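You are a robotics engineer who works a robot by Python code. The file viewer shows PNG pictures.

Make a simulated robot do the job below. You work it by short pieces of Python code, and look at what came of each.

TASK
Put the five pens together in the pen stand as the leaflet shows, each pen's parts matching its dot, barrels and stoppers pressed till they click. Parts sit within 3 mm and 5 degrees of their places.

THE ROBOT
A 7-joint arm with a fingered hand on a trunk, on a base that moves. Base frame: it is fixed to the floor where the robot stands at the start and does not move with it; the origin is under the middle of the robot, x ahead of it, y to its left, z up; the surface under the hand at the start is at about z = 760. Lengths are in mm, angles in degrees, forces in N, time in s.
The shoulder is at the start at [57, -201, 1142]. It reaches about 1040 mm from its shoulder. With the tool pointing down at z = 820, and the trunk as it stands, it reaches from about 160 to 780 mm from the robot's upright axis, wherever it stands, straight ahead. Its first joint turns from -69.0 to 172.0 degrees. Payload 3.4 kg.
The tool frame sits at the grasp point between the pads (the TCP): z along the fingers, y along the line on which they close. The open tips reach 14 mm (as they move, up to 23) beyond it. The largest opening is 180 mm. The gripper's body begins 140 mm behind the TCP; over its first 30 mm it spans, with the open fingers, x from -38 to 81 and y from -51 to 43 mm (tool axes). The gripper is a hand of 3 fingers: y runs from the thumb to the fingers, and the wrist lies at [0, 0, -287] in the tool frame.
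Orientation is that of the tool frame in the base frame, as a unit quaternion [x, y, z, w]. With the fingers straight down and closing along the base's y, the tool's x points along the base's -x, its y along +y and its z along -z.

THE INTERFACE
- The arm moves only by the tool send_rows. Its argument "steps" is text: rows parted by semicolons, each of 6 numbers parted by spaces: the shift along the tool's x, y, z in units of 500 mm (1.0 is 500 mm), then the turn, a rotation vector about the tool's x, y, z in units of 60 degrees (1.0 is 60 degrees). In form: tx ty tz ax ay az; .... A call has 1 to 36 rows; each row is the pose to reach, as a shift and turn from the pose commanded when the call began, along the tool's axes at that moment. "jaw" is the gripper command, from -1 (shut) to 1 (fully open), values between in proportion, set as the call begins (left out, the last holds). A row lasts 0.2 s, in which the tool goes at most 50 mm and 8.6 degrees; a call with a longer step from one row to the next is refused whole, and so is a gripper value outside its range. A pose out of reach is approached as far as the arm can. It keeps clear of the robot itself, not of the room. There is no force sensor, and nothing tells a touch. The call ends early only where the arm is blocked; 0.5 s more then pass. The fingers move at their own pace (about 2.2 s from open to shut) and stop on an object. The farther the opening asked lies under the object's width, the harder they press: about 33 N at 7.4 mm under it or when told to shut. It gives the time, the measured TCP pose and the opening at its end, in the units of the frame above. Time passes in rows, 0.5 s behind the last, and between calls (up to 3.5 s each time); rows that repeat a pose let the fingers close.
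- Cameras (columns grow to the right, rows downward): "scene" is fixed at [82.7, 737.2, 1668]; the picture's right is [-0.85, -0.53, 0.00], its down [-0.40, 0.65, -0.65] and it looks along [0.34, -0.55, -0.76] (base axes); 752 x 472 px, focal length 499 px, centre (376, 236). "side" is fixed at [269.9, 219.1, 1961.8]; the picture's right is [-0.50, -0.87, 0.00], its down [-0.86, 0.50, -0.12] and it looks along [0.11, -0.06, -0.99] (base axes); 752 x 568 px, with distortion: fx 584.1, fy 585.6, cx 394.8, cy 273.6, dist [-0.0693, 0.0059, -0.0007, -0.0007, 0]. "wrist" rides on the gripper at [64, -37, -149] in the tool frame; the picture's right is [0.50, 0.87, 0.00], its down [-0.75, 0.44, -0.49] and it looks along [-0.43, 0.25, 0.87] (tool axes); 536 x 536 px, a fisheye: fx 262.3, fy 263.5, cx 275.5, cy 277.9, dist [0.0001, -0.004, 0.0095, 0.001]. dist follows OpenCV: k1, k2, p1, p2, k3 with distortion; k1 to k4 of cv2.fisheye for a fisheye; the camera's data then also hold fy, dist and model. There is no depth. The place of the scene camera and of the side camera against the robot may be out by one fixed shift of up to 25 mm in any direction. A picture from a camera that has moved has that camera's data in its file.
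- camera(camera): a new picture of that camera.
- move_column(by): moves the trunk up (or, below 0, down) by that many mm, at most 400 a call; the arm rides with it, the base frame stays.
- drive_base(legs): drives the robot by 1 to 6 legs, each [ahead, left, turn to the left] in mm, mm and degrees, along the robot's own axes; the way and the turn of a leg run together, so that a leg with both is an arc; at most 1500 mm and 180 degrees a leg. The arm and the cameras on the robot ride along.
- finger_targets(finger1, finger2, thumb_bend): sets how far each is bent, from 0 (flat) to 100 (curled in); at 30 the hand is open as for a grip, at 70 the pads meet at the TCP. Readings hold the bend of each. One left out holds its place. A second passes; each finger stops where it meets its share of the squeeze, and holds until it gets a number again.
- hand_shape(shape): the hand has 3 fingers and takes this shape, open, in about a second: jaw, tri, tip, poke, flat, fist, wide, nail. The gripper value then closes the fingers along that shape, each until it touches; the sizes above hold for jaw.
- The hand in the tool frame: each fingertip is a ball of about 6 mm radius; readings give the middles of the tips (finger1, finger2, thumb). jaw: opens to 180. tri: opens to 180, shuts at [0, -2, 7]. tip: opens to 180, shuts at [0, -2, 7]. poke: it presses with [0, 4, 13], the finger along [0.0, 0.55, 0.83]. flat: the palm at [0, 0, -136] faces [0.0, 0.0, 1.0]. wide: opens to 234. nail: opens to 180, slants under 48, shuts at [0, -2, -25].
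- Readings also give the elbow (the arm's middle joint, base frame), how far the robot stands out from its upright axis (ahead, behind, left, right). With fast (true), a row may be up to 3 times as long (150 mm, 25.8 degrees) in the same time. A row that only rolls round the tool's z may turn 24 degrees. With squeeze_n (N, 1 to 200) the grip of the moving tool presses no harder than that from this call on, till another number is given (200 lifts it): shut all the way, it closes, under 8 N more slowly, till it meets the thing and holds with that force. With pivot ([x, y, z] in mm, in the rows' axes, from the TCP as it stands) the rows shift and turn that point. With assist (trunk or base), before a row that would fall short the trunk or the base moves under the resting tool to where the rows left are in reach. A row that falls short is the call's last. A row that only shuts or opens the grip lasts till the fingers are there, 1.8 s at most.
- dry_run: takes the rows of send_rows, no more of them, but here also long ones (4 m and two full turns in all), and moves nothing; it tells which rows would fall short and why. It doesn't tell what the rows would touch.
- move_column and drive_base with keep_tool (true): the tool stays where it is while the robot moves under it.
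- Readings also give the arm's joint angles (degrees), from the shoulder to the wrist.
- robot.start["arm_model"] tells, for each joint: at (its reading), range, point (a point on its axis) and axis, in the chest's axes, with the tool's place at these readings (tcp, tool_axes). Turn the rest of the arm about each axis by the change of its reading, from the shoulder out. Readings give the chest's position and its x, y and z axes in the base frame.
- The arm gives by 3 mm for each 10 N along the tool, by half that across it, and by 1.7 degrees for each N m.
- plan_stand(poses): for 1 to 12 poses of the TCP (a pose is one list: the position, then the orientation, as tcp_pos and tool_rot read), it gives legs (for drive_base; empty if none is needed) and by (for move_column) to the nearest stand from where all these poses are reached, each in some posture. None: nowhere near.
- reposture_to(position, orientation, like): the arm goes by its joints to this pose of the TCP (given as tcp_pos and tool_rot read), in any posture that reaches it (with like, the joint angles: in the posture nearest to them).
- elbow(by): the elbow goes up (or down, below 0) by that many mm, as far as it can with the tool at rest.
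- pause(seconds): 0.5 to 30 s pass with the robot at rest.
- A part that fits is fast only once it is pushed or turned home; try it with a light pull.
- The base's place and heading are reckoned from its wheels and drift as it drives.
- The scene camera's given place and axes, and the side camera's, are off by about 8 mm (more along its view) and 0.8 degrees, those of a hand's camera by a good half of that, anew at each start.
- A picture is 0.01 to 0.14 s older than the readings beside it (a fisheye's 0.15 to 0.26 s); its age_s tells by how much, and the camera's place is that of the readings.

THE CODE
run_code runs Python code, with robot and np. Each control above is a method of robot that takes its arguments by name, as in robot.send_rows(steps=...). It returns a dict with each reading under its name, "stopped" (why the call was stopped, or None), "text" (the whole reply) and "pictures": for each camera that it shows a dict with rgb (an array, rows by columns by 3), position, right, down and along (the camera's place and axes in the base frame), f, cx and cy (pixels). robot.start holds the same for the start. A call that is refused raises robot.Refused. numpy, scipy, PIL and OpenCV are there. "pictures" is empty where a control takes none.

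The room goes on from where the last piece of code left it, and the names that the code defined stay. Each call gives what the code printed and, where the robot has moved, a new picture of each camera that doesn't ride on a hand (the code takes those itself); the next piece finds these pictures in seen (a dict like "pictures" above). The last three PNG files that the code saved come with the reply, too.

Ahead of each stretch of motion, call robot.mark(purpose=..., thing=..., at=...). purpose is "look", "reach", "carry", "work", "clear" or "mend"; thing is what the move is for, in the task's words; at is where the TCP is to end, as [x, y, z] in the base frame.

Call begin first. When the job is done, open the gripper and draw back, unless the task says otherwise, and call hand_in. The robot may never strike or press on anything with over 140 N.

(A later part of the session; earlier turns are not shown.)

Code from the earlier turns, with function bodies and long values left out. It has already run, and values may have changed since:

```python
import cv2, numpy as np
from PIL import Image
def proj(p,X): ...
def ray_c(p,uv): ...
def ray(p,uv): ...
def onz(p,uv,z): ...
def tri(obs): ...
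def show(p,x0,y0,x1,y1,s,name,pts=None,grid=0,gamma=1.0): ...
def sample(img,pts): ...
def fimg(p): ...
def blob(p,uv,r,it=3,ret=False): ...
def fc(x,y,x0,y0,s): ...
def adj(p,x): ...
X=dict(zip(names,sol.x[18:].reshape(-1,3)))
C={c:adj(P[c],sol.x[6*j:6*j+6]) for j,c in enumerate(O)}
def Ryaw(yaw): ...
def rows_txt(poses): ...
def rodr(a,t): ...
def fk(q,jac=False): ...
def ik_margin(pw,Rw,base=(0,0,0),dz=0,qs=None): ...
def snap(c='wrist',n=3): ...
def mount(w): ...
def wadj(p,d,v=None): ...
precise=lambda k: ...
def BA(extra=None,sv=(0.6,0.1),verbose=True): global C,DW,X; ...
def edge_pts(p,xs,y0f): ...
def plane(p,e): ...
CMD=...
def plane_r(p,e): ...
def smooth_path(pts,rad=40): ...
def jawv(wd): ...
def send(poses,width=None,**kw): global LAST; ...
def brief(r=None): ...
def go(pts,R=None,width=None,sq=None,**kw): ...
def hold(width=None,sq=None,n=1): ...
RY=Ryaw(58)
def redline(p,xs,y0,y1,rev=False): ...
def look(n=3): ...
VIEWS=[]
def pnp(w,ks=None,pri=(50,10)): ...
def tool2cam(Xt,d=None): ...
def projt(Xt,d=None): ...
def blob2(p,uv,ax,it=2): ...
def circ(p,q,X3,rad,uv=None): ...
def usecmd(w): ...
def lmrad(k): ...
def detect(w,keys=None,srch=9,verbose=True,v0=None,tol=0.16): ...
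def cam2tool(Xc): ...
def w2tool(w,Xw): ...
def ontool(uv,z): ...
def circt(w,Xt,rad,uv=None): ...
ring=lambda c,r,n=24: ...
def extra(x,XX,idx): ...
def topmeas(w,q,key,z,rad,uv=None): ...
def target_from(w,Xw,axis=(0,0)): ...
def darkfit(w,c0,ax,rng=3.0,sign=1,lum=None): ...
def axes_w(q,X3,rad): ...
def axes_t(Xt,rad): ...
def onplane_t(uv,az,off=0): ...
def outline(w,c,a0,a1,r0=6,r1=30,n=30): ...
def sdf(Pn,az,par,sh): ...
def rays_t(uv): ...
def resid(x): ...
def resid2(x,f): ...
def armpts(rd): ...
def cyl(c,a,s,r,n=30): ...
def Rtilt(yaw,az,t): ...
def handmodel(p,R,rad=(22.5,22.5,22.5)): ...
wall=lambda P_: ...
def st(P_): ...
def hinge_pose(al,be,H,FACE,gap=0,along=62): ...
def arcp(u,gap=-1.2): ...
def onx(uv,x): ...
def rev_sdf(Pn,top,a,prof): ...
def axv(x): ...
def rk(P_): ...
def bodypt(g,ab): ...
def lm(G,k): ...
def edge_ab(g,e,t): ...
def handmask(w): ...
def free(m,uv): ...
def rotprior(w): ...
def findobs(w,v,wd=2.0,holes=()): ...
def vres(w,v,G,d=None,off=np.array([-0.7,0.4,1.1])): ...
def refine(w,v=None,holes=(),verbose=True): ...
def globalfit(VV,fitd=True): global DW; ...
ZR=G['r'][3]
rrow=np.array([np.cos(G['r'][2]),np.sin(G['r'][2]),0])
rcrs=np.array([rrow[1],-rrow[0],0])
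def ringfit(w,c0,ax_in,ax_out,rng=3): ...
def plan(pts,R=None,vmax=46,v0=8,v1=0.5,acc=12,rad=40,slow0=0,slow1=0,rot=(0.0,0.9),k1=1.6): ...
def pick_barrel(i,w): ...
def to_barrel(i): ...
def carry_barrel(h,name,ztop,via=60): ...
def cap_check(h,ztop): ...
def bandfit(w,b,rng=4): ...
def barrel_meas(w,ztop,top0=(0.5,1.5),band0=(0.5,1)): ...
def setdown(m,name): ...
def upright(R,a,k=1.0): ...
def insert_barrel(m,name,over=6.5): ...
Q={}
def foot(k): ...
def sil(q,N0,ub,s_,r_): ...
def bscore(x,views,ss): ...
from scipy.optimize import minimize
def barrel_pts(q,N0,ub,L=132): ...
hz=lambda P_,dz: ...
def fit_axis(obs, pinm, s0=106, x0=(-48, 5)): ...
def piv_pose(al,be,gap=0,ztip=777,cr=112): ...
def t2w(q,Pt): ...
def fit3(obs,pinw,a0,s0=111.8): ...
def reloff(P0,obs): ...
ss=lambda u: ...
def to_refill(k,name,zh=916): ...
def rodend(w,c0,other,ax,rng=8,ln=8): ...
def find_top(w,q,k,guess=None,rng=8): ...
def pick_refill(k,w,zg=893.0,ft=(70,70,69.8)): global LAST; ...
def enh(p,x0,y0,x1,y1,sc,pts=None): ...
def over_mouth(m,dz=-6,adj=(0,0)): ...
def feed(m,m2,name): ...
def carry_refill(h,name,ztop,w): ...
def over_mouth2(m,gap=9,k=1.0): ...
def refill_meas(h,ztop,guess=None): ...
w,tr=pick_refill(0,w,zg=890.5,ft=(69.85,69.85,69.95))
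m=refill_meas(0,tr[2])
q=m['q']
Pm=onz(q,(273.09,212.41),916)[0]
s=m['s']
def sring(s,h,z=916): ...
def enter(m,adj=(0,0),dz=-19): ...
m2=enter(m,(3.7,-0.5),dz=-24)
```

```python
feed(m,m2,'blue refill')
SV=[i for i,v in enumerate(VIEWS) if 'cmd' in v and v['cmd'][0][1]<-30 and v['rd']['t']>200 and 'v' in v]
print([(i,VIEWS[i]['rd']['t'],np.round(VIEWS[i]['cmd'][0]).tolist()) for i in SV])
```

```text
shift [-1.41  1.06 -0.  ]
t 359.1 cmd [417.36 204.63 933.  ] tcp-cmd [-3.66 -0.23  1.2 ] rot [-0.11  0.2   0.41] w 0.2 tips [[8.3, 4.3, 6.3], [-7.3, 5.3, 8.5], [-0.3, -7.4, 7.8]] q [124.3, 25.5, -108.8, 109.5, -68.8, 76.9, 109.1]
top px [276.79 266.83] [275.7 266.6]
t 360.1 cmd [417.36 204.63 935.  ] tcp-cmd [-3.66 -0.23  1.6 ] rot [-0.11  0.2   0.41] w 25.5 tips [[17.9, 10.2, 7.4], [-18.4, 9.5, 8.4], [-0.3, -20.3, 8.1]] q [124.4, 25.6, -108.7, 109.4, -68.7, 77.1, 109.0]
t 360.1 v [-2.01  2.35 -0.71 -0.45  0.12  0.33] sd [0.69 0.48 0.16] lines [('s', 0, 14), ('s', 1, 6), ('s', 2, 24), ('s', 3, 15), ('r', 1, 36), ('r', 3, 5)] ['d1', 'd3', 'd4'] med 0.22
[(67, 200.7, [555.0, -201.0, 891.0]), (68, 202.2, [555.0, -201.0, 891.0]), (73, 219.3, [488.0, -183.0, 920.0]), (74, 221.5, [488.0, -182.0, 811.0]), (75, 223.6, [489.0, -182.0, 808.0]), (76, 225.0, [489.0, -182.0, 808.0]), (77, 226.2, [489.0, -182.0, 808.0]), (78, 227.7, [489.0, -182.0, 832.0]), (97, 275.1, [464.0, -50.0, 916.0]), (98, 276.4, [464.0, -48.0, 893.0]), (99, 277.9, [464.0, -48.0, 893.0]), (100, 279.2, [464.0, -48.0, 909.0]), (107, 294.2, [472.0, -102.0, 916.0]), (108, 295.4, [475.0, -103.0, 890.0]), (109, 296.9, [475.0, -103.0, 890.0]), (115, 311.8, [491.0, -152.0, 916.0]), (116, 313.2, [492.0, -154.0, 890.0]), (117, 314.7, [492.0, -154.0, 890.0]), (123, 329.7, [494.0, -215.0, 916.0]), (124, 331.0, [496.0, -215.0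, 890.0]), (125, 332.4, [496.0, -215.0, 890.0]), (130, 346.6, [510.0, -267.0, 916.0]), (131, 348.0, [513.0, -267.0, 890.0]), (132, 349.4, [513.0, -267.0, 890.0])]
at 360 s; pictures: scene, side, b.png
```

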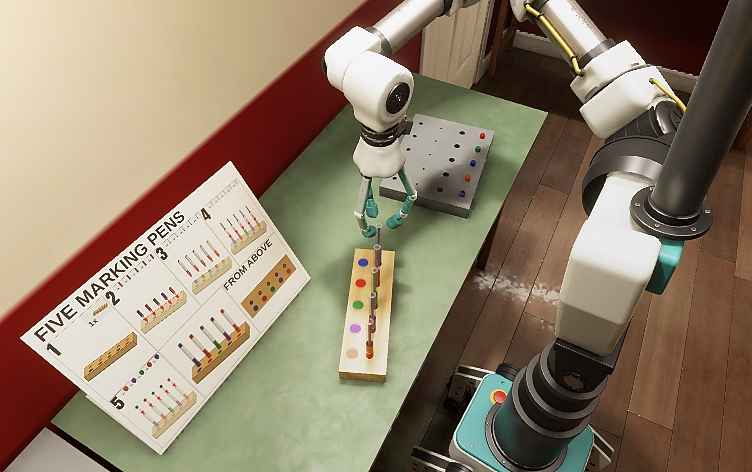

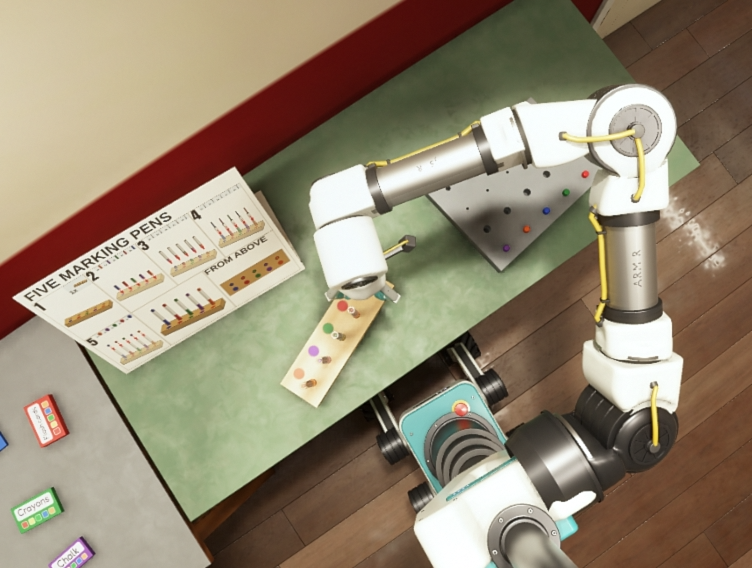

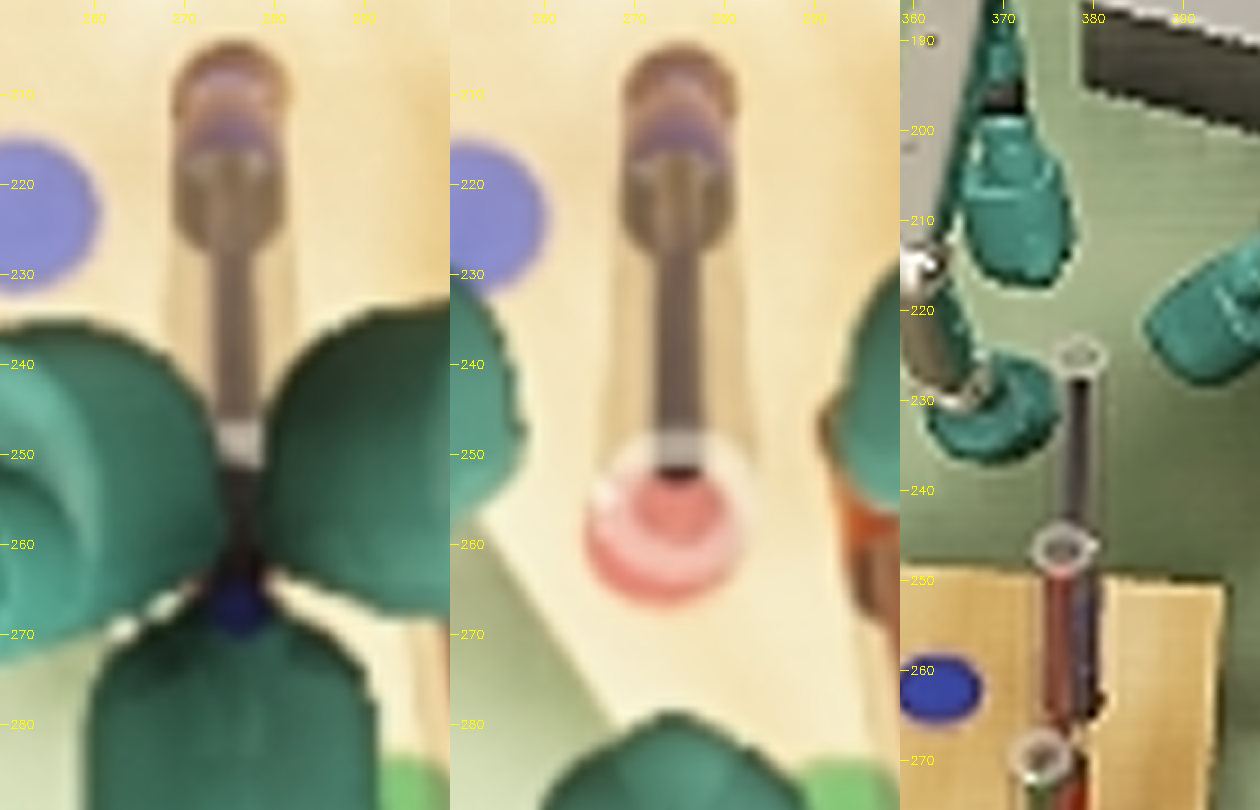

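```python
from scipy.spatial import ConvexHull
SVs=[73,74,77,78,97,99,107,109,115,117,123,125,130,132]
for i in SVs: Q[i]=wadj(VIEWS[i],DW,VIEWS[i]['v'])
def sfoot(k): return X['rh0']+rrow*56.1*k+rcrs*-57.25
def outline(q,base,r,H,ch,n=40):
    P_=np.vstack([ring(base,r,n),ring(base+[0,0,H-ch],r,n),ring(base+[0,0,H],r-ch,n)]); uv=proj(q,P_); hl=uv[ConvexHull(uv).vertices]
    hl=np.vstack([hl,hl[:1]]); s_=np.r_[0,np.cumsum(np.linalg.norm(np.diff(hl,axis=0),axis=1))]; t=np.linspace(0,s_[-1],49)[:-1]
    f=lambda t:np.c_[np.interp(t%s_[-1],s_,hl[:,0]),np.interp(t%s_[-1],s_,hl[:,1])]
    p=f(t); T=f(t+0.5)-f(t-0.5); N=np.c_[T[:,1],-T[:,0]]; N/=np.linalg.norm(N,axis=1)[:,None]; return p,N
def sscore(w,q,base,r,H,ch):
    p,N=outline(q,base,r,H,ch); f=fimg(w); return np.mean(np.sqrt(np.linalg.norm(sample(f,p+N*0.6)-sample(f,p-N*0.6),axis=1)))
rows=[]
for k in range(5):
    row=[]
    for i in SVs:
        u=proj(Q[i],sfoot(k)+[0,0,5])[0]
        row.append(cv2.resize(show(VIEWS[i],u[0]-16,u[1]-16,u[0]+16,u[1]+16,4,None,outline(Q[i],sfoot(k),6.2,11,1)[0][::3]),(128,128)))
    rows.append(np.hstack(row))
Image.fromarray(np.vstack(rows)).save('a.png')
u=proj(Q[74],sfoot(0))[0]; u2=proj(Q[74],sfoot(2))[0]; u3=proj(Q[74],sfoot(4))[0]
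Image.fromarray(np.hstack([cv2.resize(show(VIEWS[74],x[0]-20,x[1]-20,x[0]+20,x[1]+20,12,None),(480,480)) for x in (u,u2,u3)])).save('b.png')
```

```text
at 360 s; pictures: a.png, b.png
```

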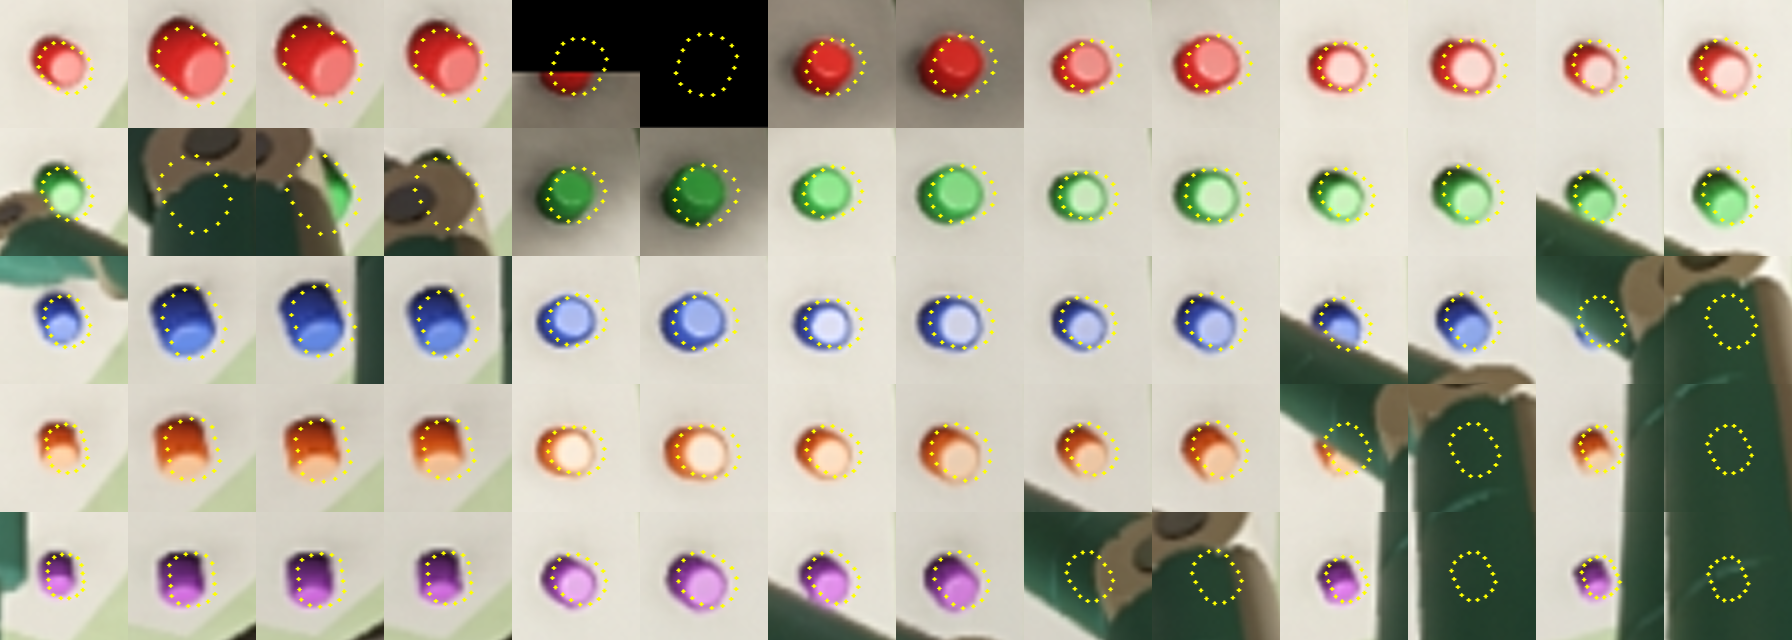

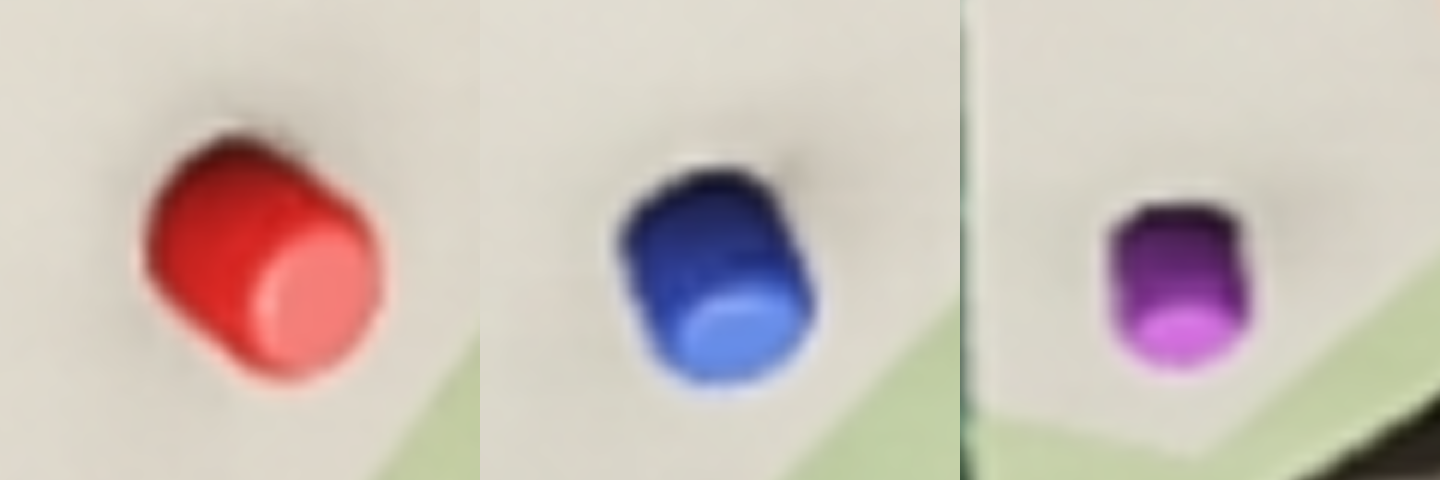

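```python
goodS={0:[73,74,77,78,107,109,115,117,123,125,130,132],1:[97,99,107,109,115,117,123,125],2:[73,74,77,97,99,107,109,115,117],3:[73,74,77,78,97,99,107,109,115,117,130],4:[73,74,77,78,97,99,109,123]}
SB={}
for k in range(5):
    f=lambda x:-np.mean([sscore(VIEWS[i],Q[i],sfoot(k)+[x[0],x[1],0],x[2],x[3],x[4]) for i in goodS[k]])
    x0=np.array([2,0.4,6.2,12,1.3]); s_=minimize(f,x0,method='Nelder-Mead',options=dict(xatol=0.02,fatol=1e-3,initial_simplex=x0+np.vstack([np.zeros(5),0.4*np.eye(5)])))
    SB[k]=sfoot(k)+[s_.x[0],s_.x[1],0]; print(k,SB[k],rk(SB[k]),np.round(s_.x[2:],2),round(s_.fun,2))
```

```text
0 [ 401.88 -291.17  793.08] [[ -0.11 -54.23]] [ 6.39 11.57  1.13] -10.65
1 [ 389.81 -236.29  793.08] [[ 56.08 -54.16]] [ 6.43 11.77  1.3 ] -10.56
2 [ 377.65 -181.39  793.08] [[112.31 -54.18]] [ 6.36 11.28  0.87] -11.5
3 [ 365.48 -126.5   793.08] [[168.53 -54.21]] [ 6.52 11.06  0.96] -9.44
4 [353.46 -71.63 793.08] [[224.71 -54.08]] [ 6.37 12.56  2.64] -10.68
at 360 s; pictures: none, as the robot has not moved
```

```python
HS=11.6
def sfit(w,q,base,rng=2):
    f=lambda x:-sscore(w,q,base+[x[0],x[1],0],6.4,HS,1.2)
    best=min(((f([dx,dy]),dx,dy) for dx in np.arange(-rng,rng+.01,0.5) for dy in np.arange(-rng,rng+.01,0.5)))
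    x0=np.array(best[1:]); s_=minimize(f,x0,method='Nelder-Mead',options=dict(xatol=0.02,fatol=1e-3,initial_simplex=x0+np.vstack([np.zeros(2),0.3*np.eye(2)])))
    return base+[s_.x[0],s_.x[1],0],-s_.fun
def to_stopper(k,name):
    c=CMD['p'].copy(); p=SB[k]+[1.2,-0.9,0]
    robot.mark(purpose='reach',thing=name,at=[p[0],p[1],ZR+16])
    v=c+(p-c)*0.55
    go([[c[0],c[1],max(962,c[2]+24)],[v[0],v[1],958],[p[0],p[1],880],[p[0],p[1],828]],R=RY,rad=[22,60,35],vmax=46,acc=11,v0=7,sq=7)
    w=look(3); usecmd(w); q=refine(w); b,sc=sfit(w,q,SB[k]); print('stopper',b-SB[k],round(sc,1),w2tool(w,b))
    p,t=target_from(w,b,axis=(0.0,0.2)); 
    send([(np.r_[p[:2],z],RY) for z in (823,817,812,809.6,809,809)]); brief()
    w=look(3); usecmd(w); q=refine(w); b,sc=sfit(w,q,SB[k]); t=w2tool(w,b)[0]; print('stopper',b-SB[k],round(sc,1),t)
    show(w,235,215,315,305,9,'a.png',outline(q,b,6.4,HS,1.2)[0][::3],10); return w,t
w,t=to_stopper(4,'purple stopper')
```

```text
t 363.3 cmd [354.66 -72.53 828.  ] tcp-cmd [-1.66 -1.67  3.5 ] rot [-0.17  0.3   0.41] w 25.7 tips [[17.9, 10.2, 7.4], [-18.4, 9.5, 8.4], [-0.3, -20.3, 8.1]] q [121.9, 75.3, -120.6, 129.5, -89.9, 81.4, 84.3]
t 363.3 v [-1.55  0.76  1.61 -0.24  0.12  0.37] sd [0.22 0.19 0.2 ] lines [('s', 0, 14), ('r', 1, 14), ('r', 2, 21), ('r', 3, 24)] ['d0', 'rh1', 'rh2', 'rh3'] med 0.22
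stopper [ 0.12 -0.15  0.  ] 7.2 [[-1.38 -0.77 36.19]]
t 364.7 cmd [356.22 -71.87 809.  ] tcp-cmd [-3.42 -2.03  2.5 ] rot [-0.11  0.2   0.41] w 25.7 tips [[17.9, 10.2, 7.4], [-18.4, 9.5, 8.4], [-0.3, -20.3, 8.1]] q [119.5, 74.7, -121.4, 129.1, -92.1, 79.1, 84.8]
t 364.7 v [-0.86  0.32  1.44 -0.25  0.08  0.38] sd [0.19 0.17 0.17] lines [('s', 0, 6), ('r', 1, 14), ('r', 2, 20), ('r', 3, 23)] ['d0', 'rh1', 'rh2', 'rh3'] med 0.22
stopper [ 0.09 -0.14  0.  ] 7.4 [ 0.11  1.15 17.02]
at 365 s; pictures: scene, side, a.png
```

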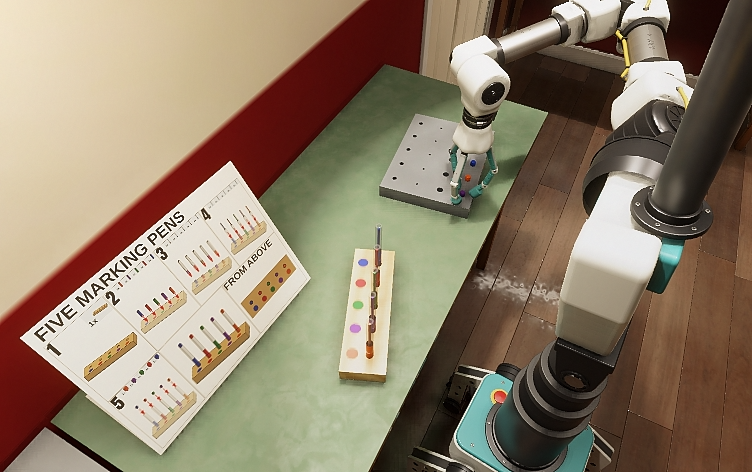

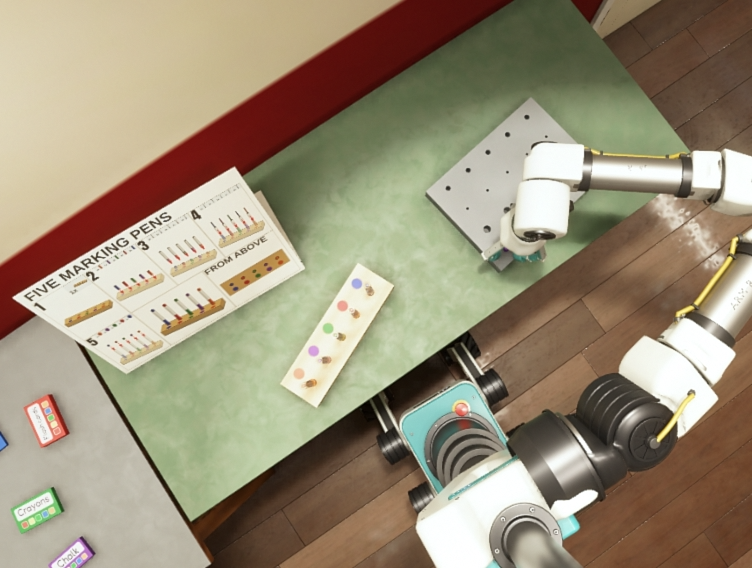

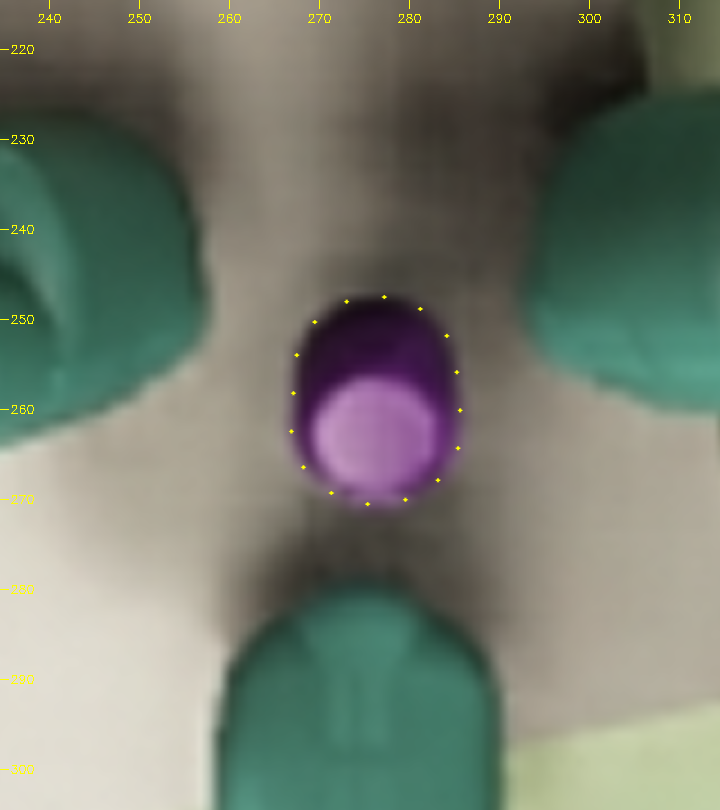

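```python
def topfit(w,t0,rng=4,r=5.1):
    f=fimg(w); ax=axes_t(t0,r); c0=projt(t0)[0]; ang=np.linspace(0,2*np.pi,48,endpoint=False); D=np.c_[np.cos(ang),np.sin(ang)]@ax.T; U=D/np.linalg.norm(D,axis=1)[:,None]
    def sc(c): g=sample(f,c+D-U*0.7).mean(1)-sample(f,c+D+U*0.7).mean(1); return np.mean(np.sign(g)*np.sqrt(np.abs(g)))
    best=max(((sc(c0+[dx,dy]),dx,dy) for dx in np.arange(-rng,rng+.01,0.5) for dy in np.arange(-rng,rng+.01,0.5)))
    x0=c0+best[1:]; s=minimize(lambda x:-sc(x),x0,method='Nelder-Mead',options=dict(xatol=0.01,fatol=1e-5,initial_simplex=x0+np.vstack([np.zeros(2),0.3*np.eye(2)])))
    return s.x,ontool(s.x,t0[2])[0],-s.fun
print('pre',topfit(w,t-[0,0,HS]))
r=robot.finger_targets(finger1=70,finger2=70,thumb_bend=68.6); LAST=r; brief(); print(r['bend'])
w=look(3); usecmd(w); q=refine(w); t=w2tool(w,SB[4])[0]; print(t); print(topfit(w,t-[0,0,HS]))
show(w,235,215,315,305,9,'a.png',None,10);
```

```text
pre (array([276.32, 262.59]), array([0.39, 1.  , 5.42]), np.float64(5.835518385410567))
t 366.1 cmd [356.22 -71.87 809.  ] tcp-cmd [-3.72 -2.03  2.6 ] rot [-0.11  0.2   0.41] w 4.8 tips [[10.4, 5.6, 9.4], [-9.9, 5.3, 8.7], [0.4, -11.6, 8.1]] q [119.5, 74.7, -121.4, 129.1, -92.1, 79.1, 84.8]
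[68.0, 68.0, 69.0]
t 366.1 v [-1.91  0.62  0.91 -0.24  0.12  0.34] sd [0.19 0.16 0.18] lines [('s', 0, 6), ('r', 1, 12), ('r', 2, 19), ('r', 3, 23)] ['d0', 'rh1', 'rh2', 'rh3'] med 0.22
[-0.24  0.2  16.5 ]
(array([274.5 , 262.26]), array([ 0.22, -0.31,  4.9 ]), np.float64(5.933194716517732))
at 366 s; pictures: scene, side, a.png
```

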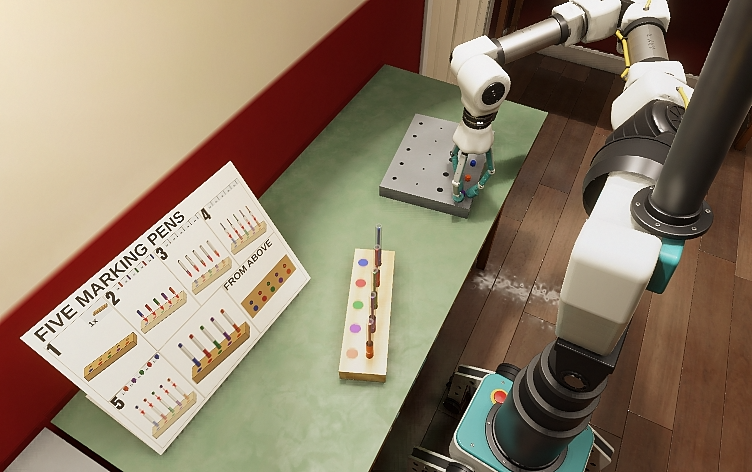

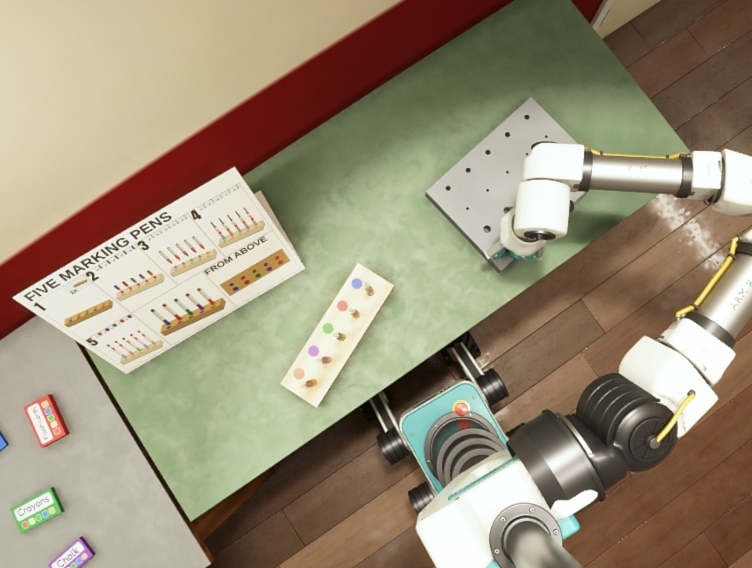

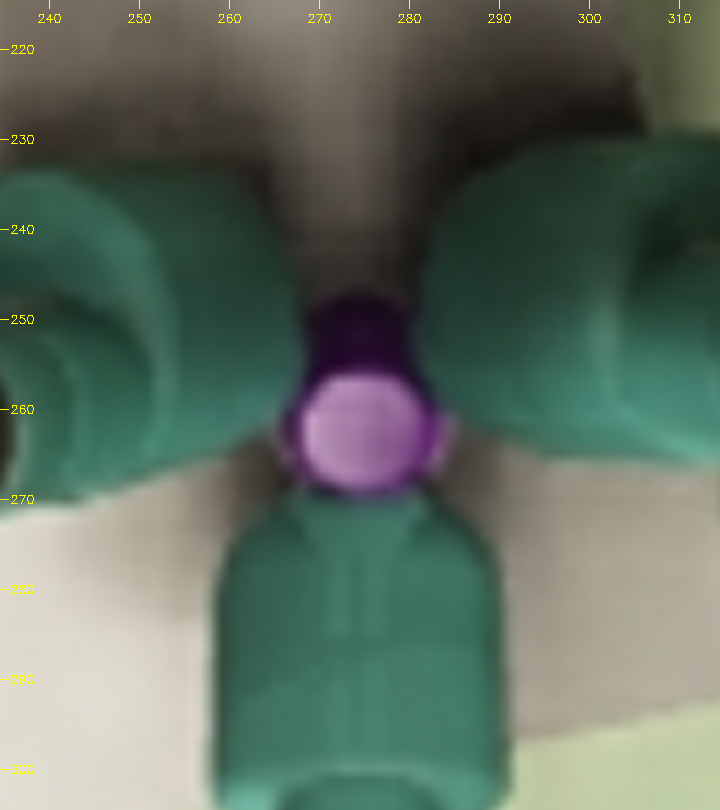

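```python
w_in=w; t_in=t; c=CMD['p'].copy(); ph=X['h3']+[1.0,-0.8,0]
robot.mark(purpose='carry',thing='purple stopper',at=[ph[0],ph[1],932])
send([(c+[0,0,z],RY) for z in (1.5,5,10,17,23,25,25)]); brief()
w=look(5); usecmd(w); q=refine(w); print(topfit(w,t_in-[0,0,HS]))
s=snap('scene',5)
Image.fromarray(np.hstack([show(w,245,215,305,295,11,None,None,10,0.7),show(s,440,165,490,215,17.6,None,None,10)])).save('a.png')
```

```text
t 367.7 cmd [356.22 -71.87 834.  ] tcp-cmd [-1.02  0.47  1.4 ] rot [-0.11  0.2   0.41] w 4.7 tips [[10.7, 5.7, 8.8], [-9.9, 5.3, 8.7], [0.4, -11.6, 8.1]] q [121.4, 75.2, -119.1, 129.4, -89.2, 82.2, 84.3]
t 367.7 v [-1.54  0.61 -1.11 -0.19  0.05  0.39] sd [0.24 0.19 0.22] lines [('s', 0, 14), ('r', 1, 12), ('r', 2, 22), ('r', 3, 25)] ['d0', 'rh1', 'rh2', 'rh3'] med 0.22
(array([275.1 , 262.35]), array([0.36, 0.07, 4.9 ]), np.float64(4.790839581435766))
at 368 s; pictures: scene, side, a.png
```

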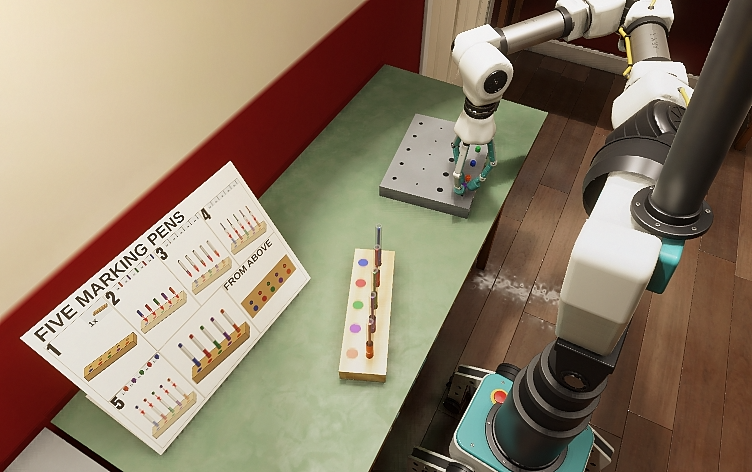

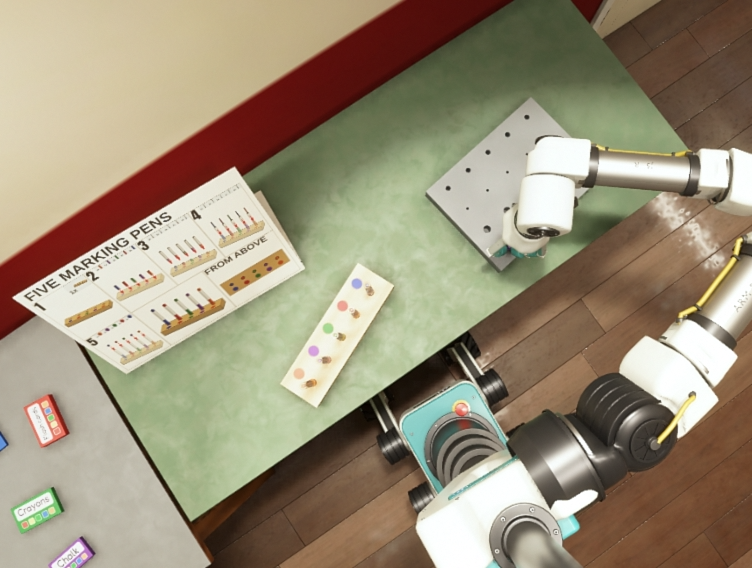

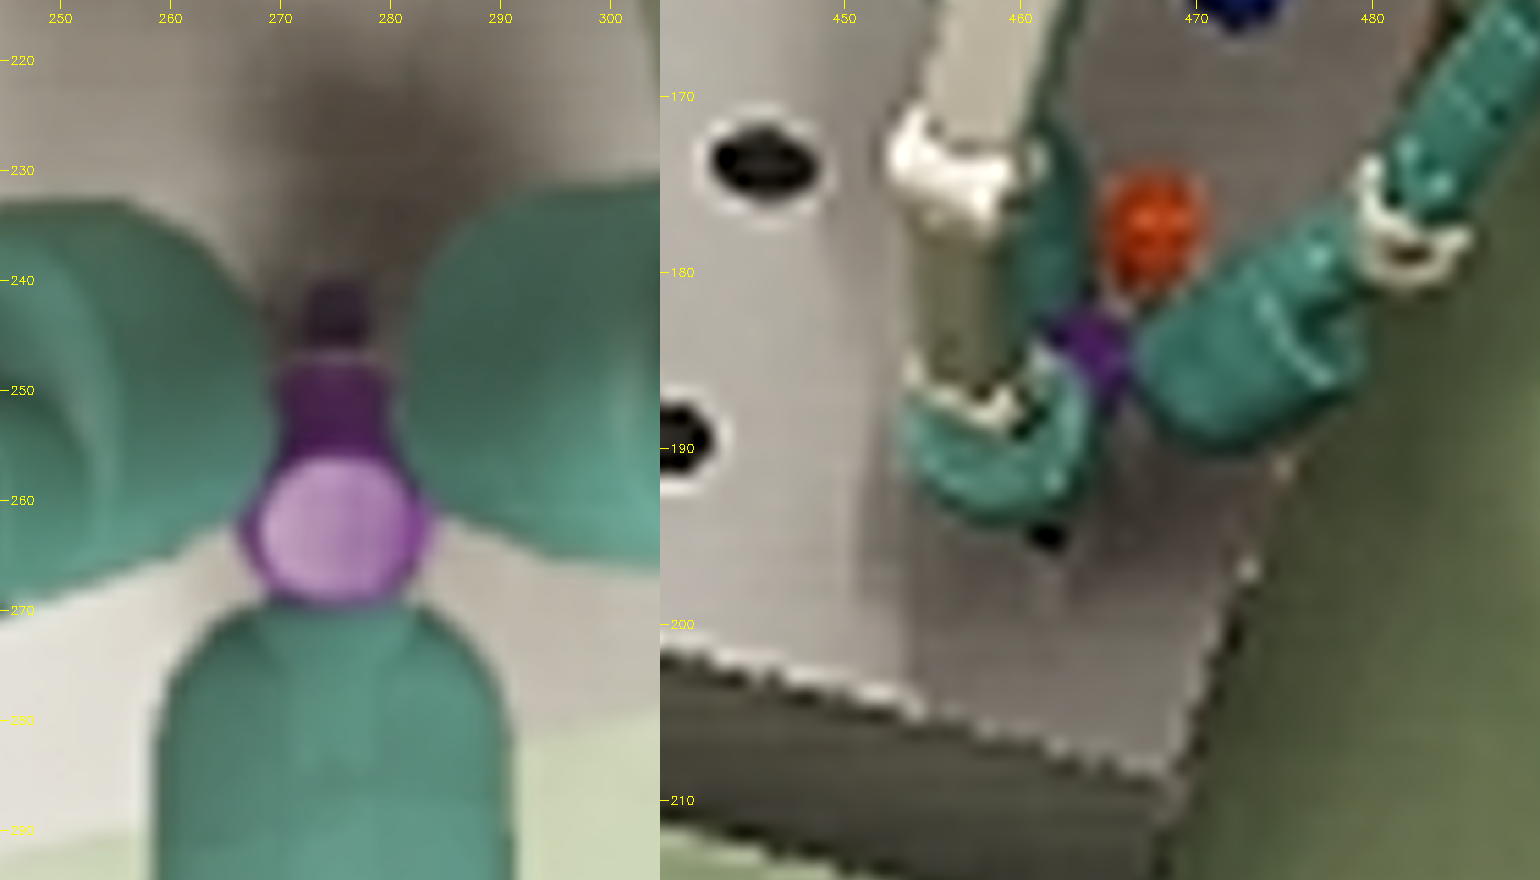

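```python
def stopper_meas(h,tz):
    w=look(8); usecmd(w); q=refine(w); s=snap('scene',6)
    ct,top,sc=topfit(w,np.array([0.2,0,tz]))
    mt=w2tool(w,X[f'h{h}']+[0,0,121])[0]; o=ringfit(w,projt(mt)[0],axes_t(mt,3.3),axes_t(mt,6.2),2); mouth=ontool(o[0],mt[2])[0]
    b=mt+[0,0,77]; d=bandfit(w,b,2); band=ontool(d[0],b[2])[0]
    print('top',top,round(sc,1),'nominal',mt,'mouth',mouth,round(o[1],1),'band',band,round(d[2],2))
    u=proj(C['scene'],X[f'h{h}']+[0,0,121])[0]
    pts=np.vstack([projt(ring(mouth,3.3,13)),projt(ring(top+[0,0,HS],6.4,25)),ct[None]])
    Image.fromarray(np.hstack([show(w,255,205,295,275,12,None,None,10),show(w,255,205,295,275,12,None,pts,10),show(s,u[0]-20,u[1]-28,u[0]+20,u[1]+14,20,None,None,5)[:840]])).save('a.png')
    return dict(w=w,q=q,top=top,mt=mt,mouth=mouth,band=band,s=s,h=h,u=u)
def carry_stopper(h,tz,first=None):
    c=CMD['p'].copy(); ph=X[f'h{h}']+[0.8,-0.9,0]; zh=916+tz+HS+26
    v=c+(ph-c)*0.35
    go([[c[0],c[1],c[2]+45],[v[0],v[1],zh+10],[ph[0],ph[1],zh+14],[ph[0],ph[1],zh]],rad=[30,50,30],vmax=38,acc=6,v0=5 if first is None else first)
    return stopper_meas(h,tz)
tz=t_in[2]-HS
m=carry_stopper(3,tz)
```

```text
t 371.8 cmd [342.81 341.78 958.5 ] tcp-cmd [-2.31 -1.58  3.  ] rot [-0.17  0.3   0.41] w 4.1 tips [[10.7, 5.7, 8.8], [-9.9, 5.3, 8.7], [0.4, -11.6, 8.1]] q [129.1, 4.7, -103.7, 103.2, -60.6, 74.3, 122.2]
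t 371.8 v [-1.16  0.67  2.63 -0.37  0.11  0.37] sd [0.73 0.73 0.49] lines [('s', 0, 14), ('s', 2, 31), ('s', 3, 24)] ['d0', 'd1', 'd2'] med 0.22
top [ 0.31 -0.22  4.9 ] 4.4 nominal [-1.93 -0.28 44.66] mouth [-0.94 -0.13 44.66] 8.9 band [ -1.79  -0.07 121.66] 1.4
at 372 s; pictures: scene, side, a.png
```

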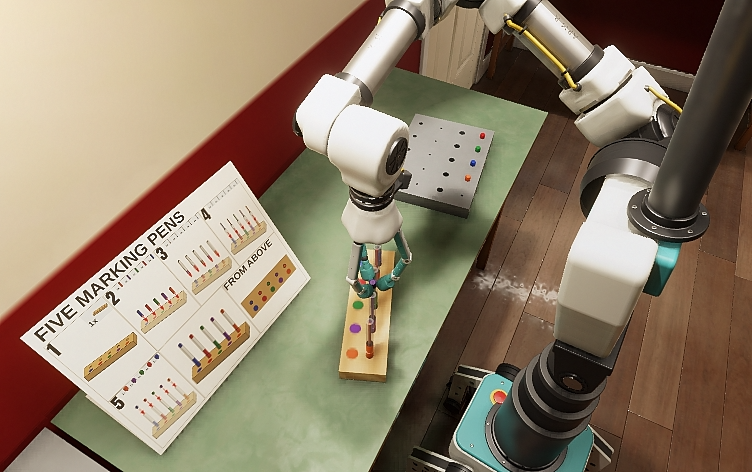

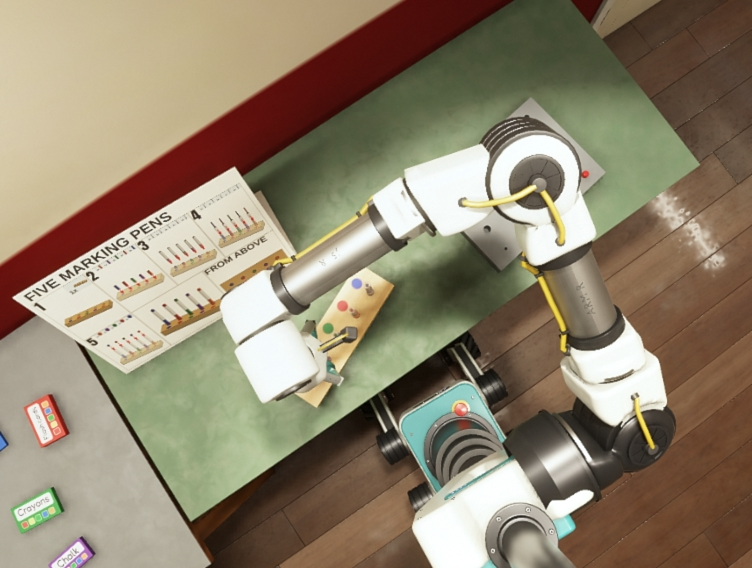

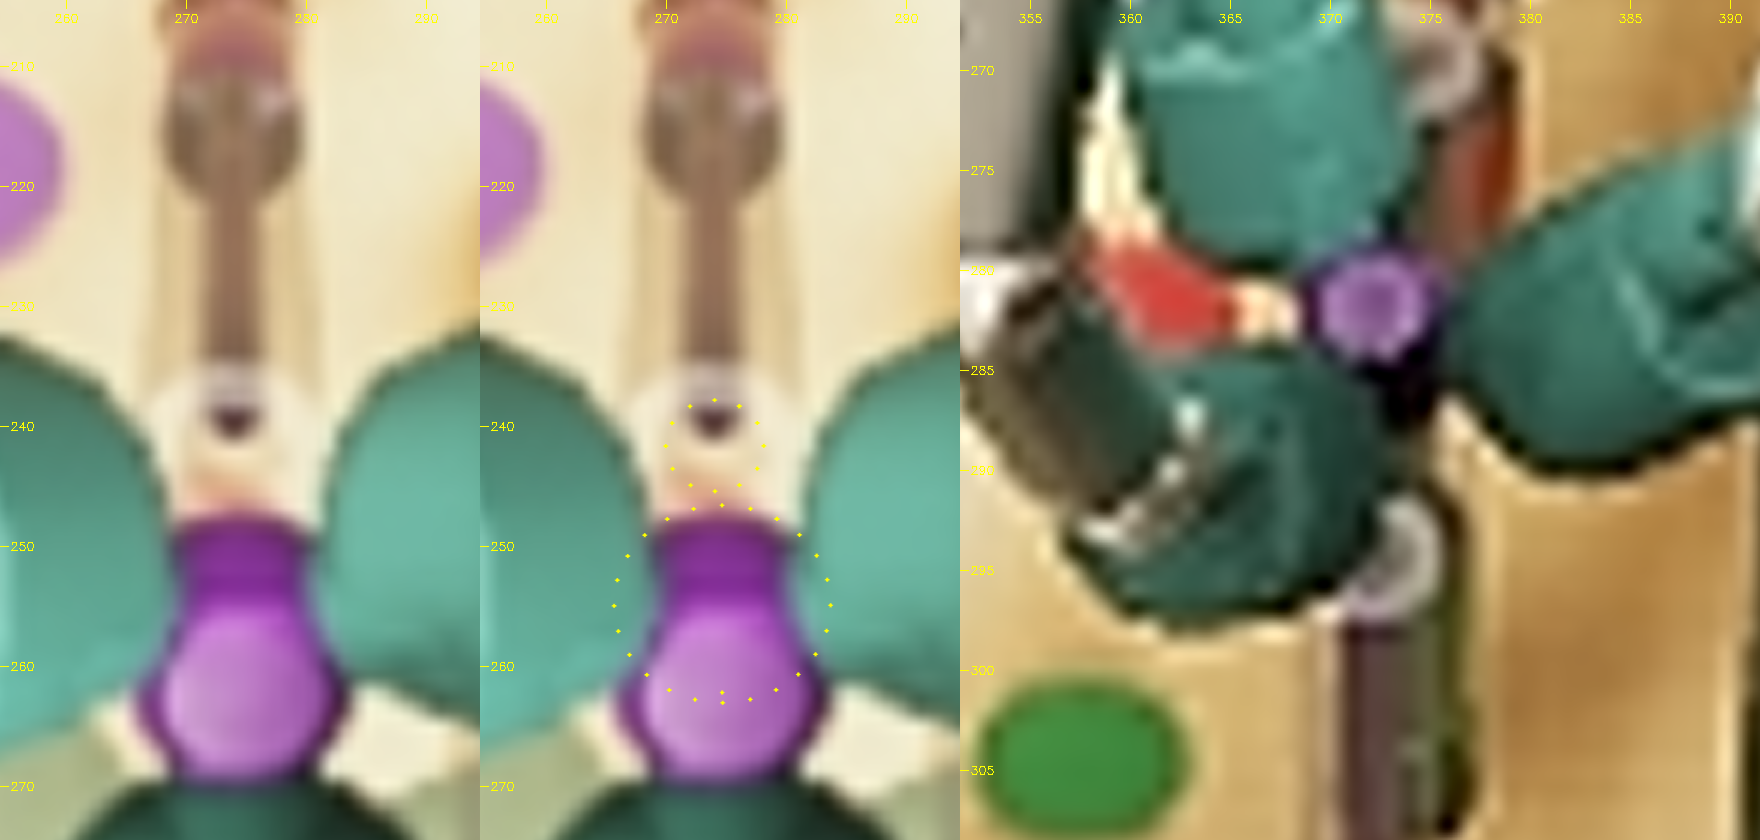

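```python
def stem_in(m,base,gap=3):
    c=CMD['p'].copy(); R=CMD['R']; d=R.apply(m['mouth']-base)*[1,1,0]; zs=916+base[2]-0.7; m['zs']=zs; print('shift',d,'seat',zs)
    go([c+d+[0,0,-8],np.r_[(c+d)[:2],zs+gap]],rad=4,vmax=6,acc=2,v0=4)
    m2=stopper_meas(m['h'],m['top'][2]); return m2
m2=stem_in(m,np.array([-0.2,0.05,16.5]))
```

```text
shift [ 0.54  0.53 -0.  ] seat 931.8
t 373.4 cmd [343.35 342.31 934.8 ] tcp-cmd [-3.15 -1.31  2.6 ] rot [-0.11  0.2   0.41] w 4.1 tips [[10.7, 5.7, 8.8], [-9.9, 5.3, 8.7], [0.4, -11.6, 8.1]] q [127.4, 4.0, -105.4, 104.0, -62.7, 72.2, 123.2]
t 373.4 v [-0.25  0.87  0.9  -0.31  0.07  0.35] sd [0.66 0.66 0.38] lines [('s', 0, 13), ('s', 2, 29), ('s', 3, 23)] ['d0', 'd1', 'd2'] med 0.22
top [ 0.39 -0.28  4.9 ] 4.1 nominal [-0.16  0.56 19.31] mouth [ 2.59  1.51 19.31] 4.9 band [-0.05  0.17 96.31] 1.51
at 373 s; pictures: scene, side, a.png
```

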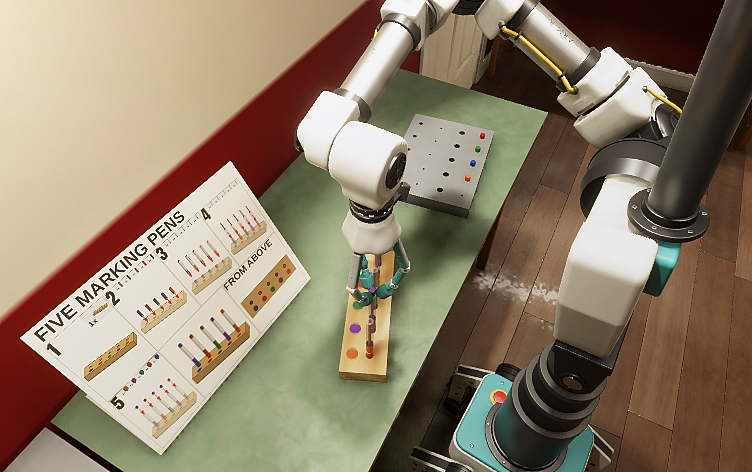

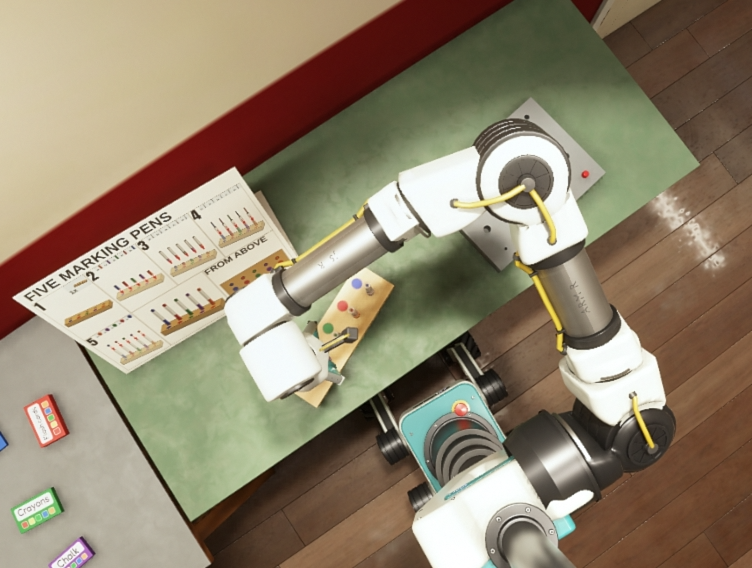

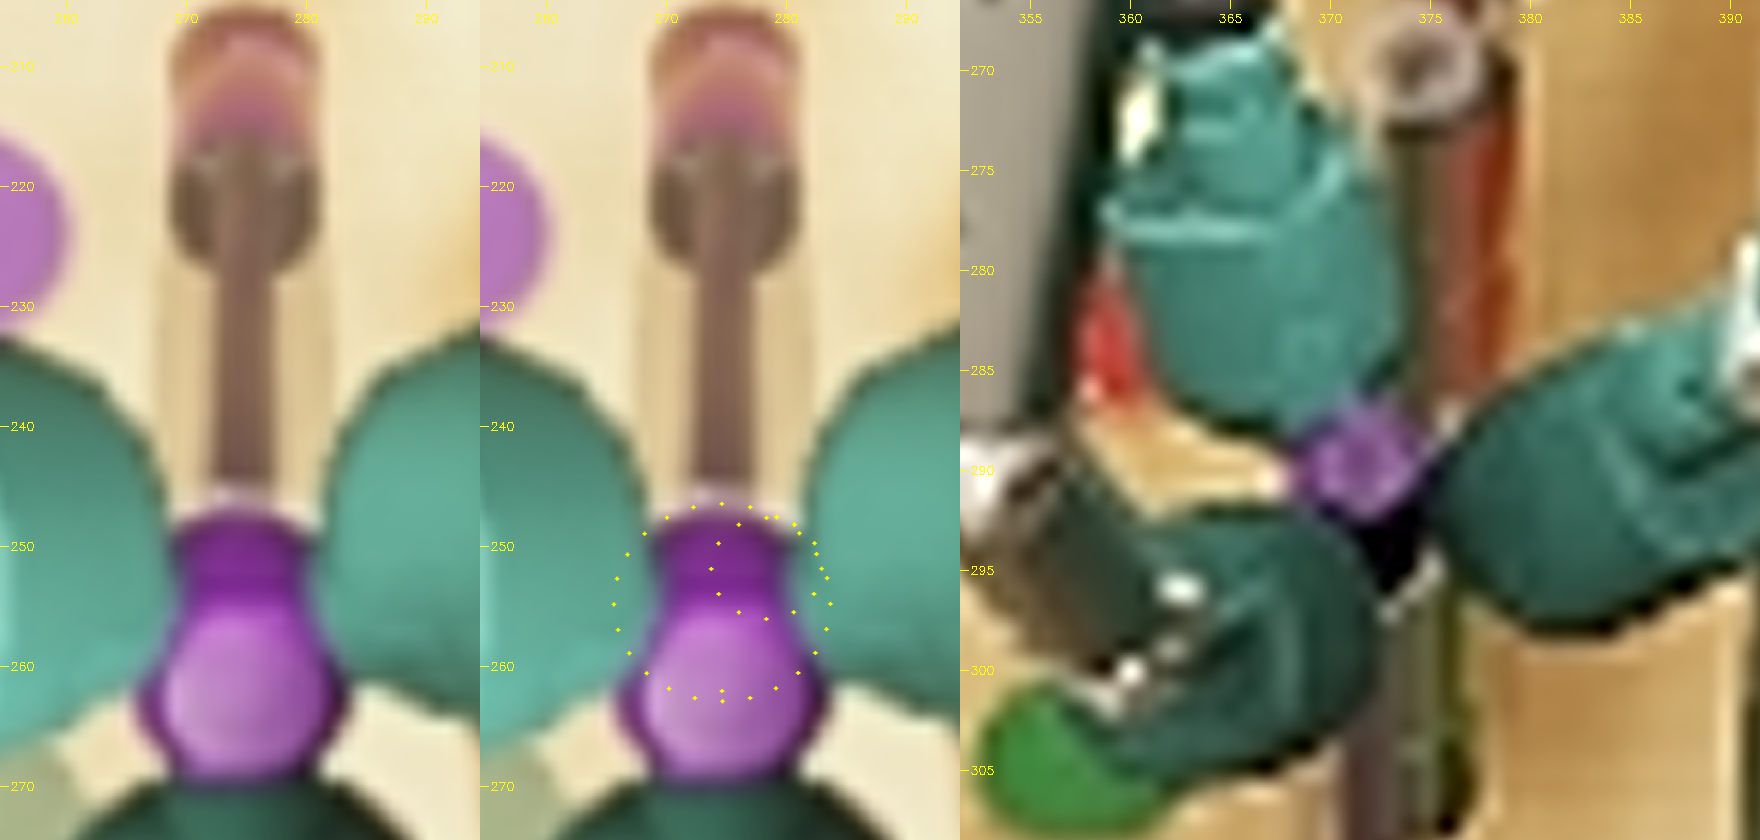

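```python
import inspect
def press_st(m,name,depth=6.5):
    c=CMD['p'].copy(); zs=m['zs']
    robot.mark(purpose='work',thing=name,at=[c[0],c[1],zs-depth])
    send([(np.r_[c[:2],zs+d],CMD['R']) for d in (0.5,-2,-4.5,-depth,-depth)]); brief()
    m3=stopper_meas(m['h'],m['top'][2]); print('v',m3['w'].get('v'))
    return m3
m3=press_st(m,'purple stopper')
```

```text
t 374.6 cmd [343.35 342.31 925.3 ] tcp-cmd [-2.55 -0.81  6.8 ] rot [-0.06  0.1   0.41] w 4.0 tips [[9.1, 5.4, 7.4], [-9.1, 5.1, 8.4], [0.4, -11.6, 8.1]] q [126.9, 3.8, -105.8, 104.1, -63.3, 71.5, 123.5]
t 374.6 v [-1.19  1.08  5.21 -0.11  0.09  0.3 ] sd [0.68 0.66 0.41] lines [('s', 0, 13), ('s', 2, 30), ('s', 3, 23)] ['d0', 'd1', 'd2'] med 0.23
top [-0.38  0.2   4.9 ] 6.6 nominal [ 0.07 -0.66 14.4 ] mouth [ 0.7  -3.36 14.4 ] 2.5 band [ 0.5  -0.64 91.4 ] 1.3
v [-1.19  1.08  5.21 -0.11  0.09  0.3 ]
at 375 s; pictures: scene, side, a.png
```

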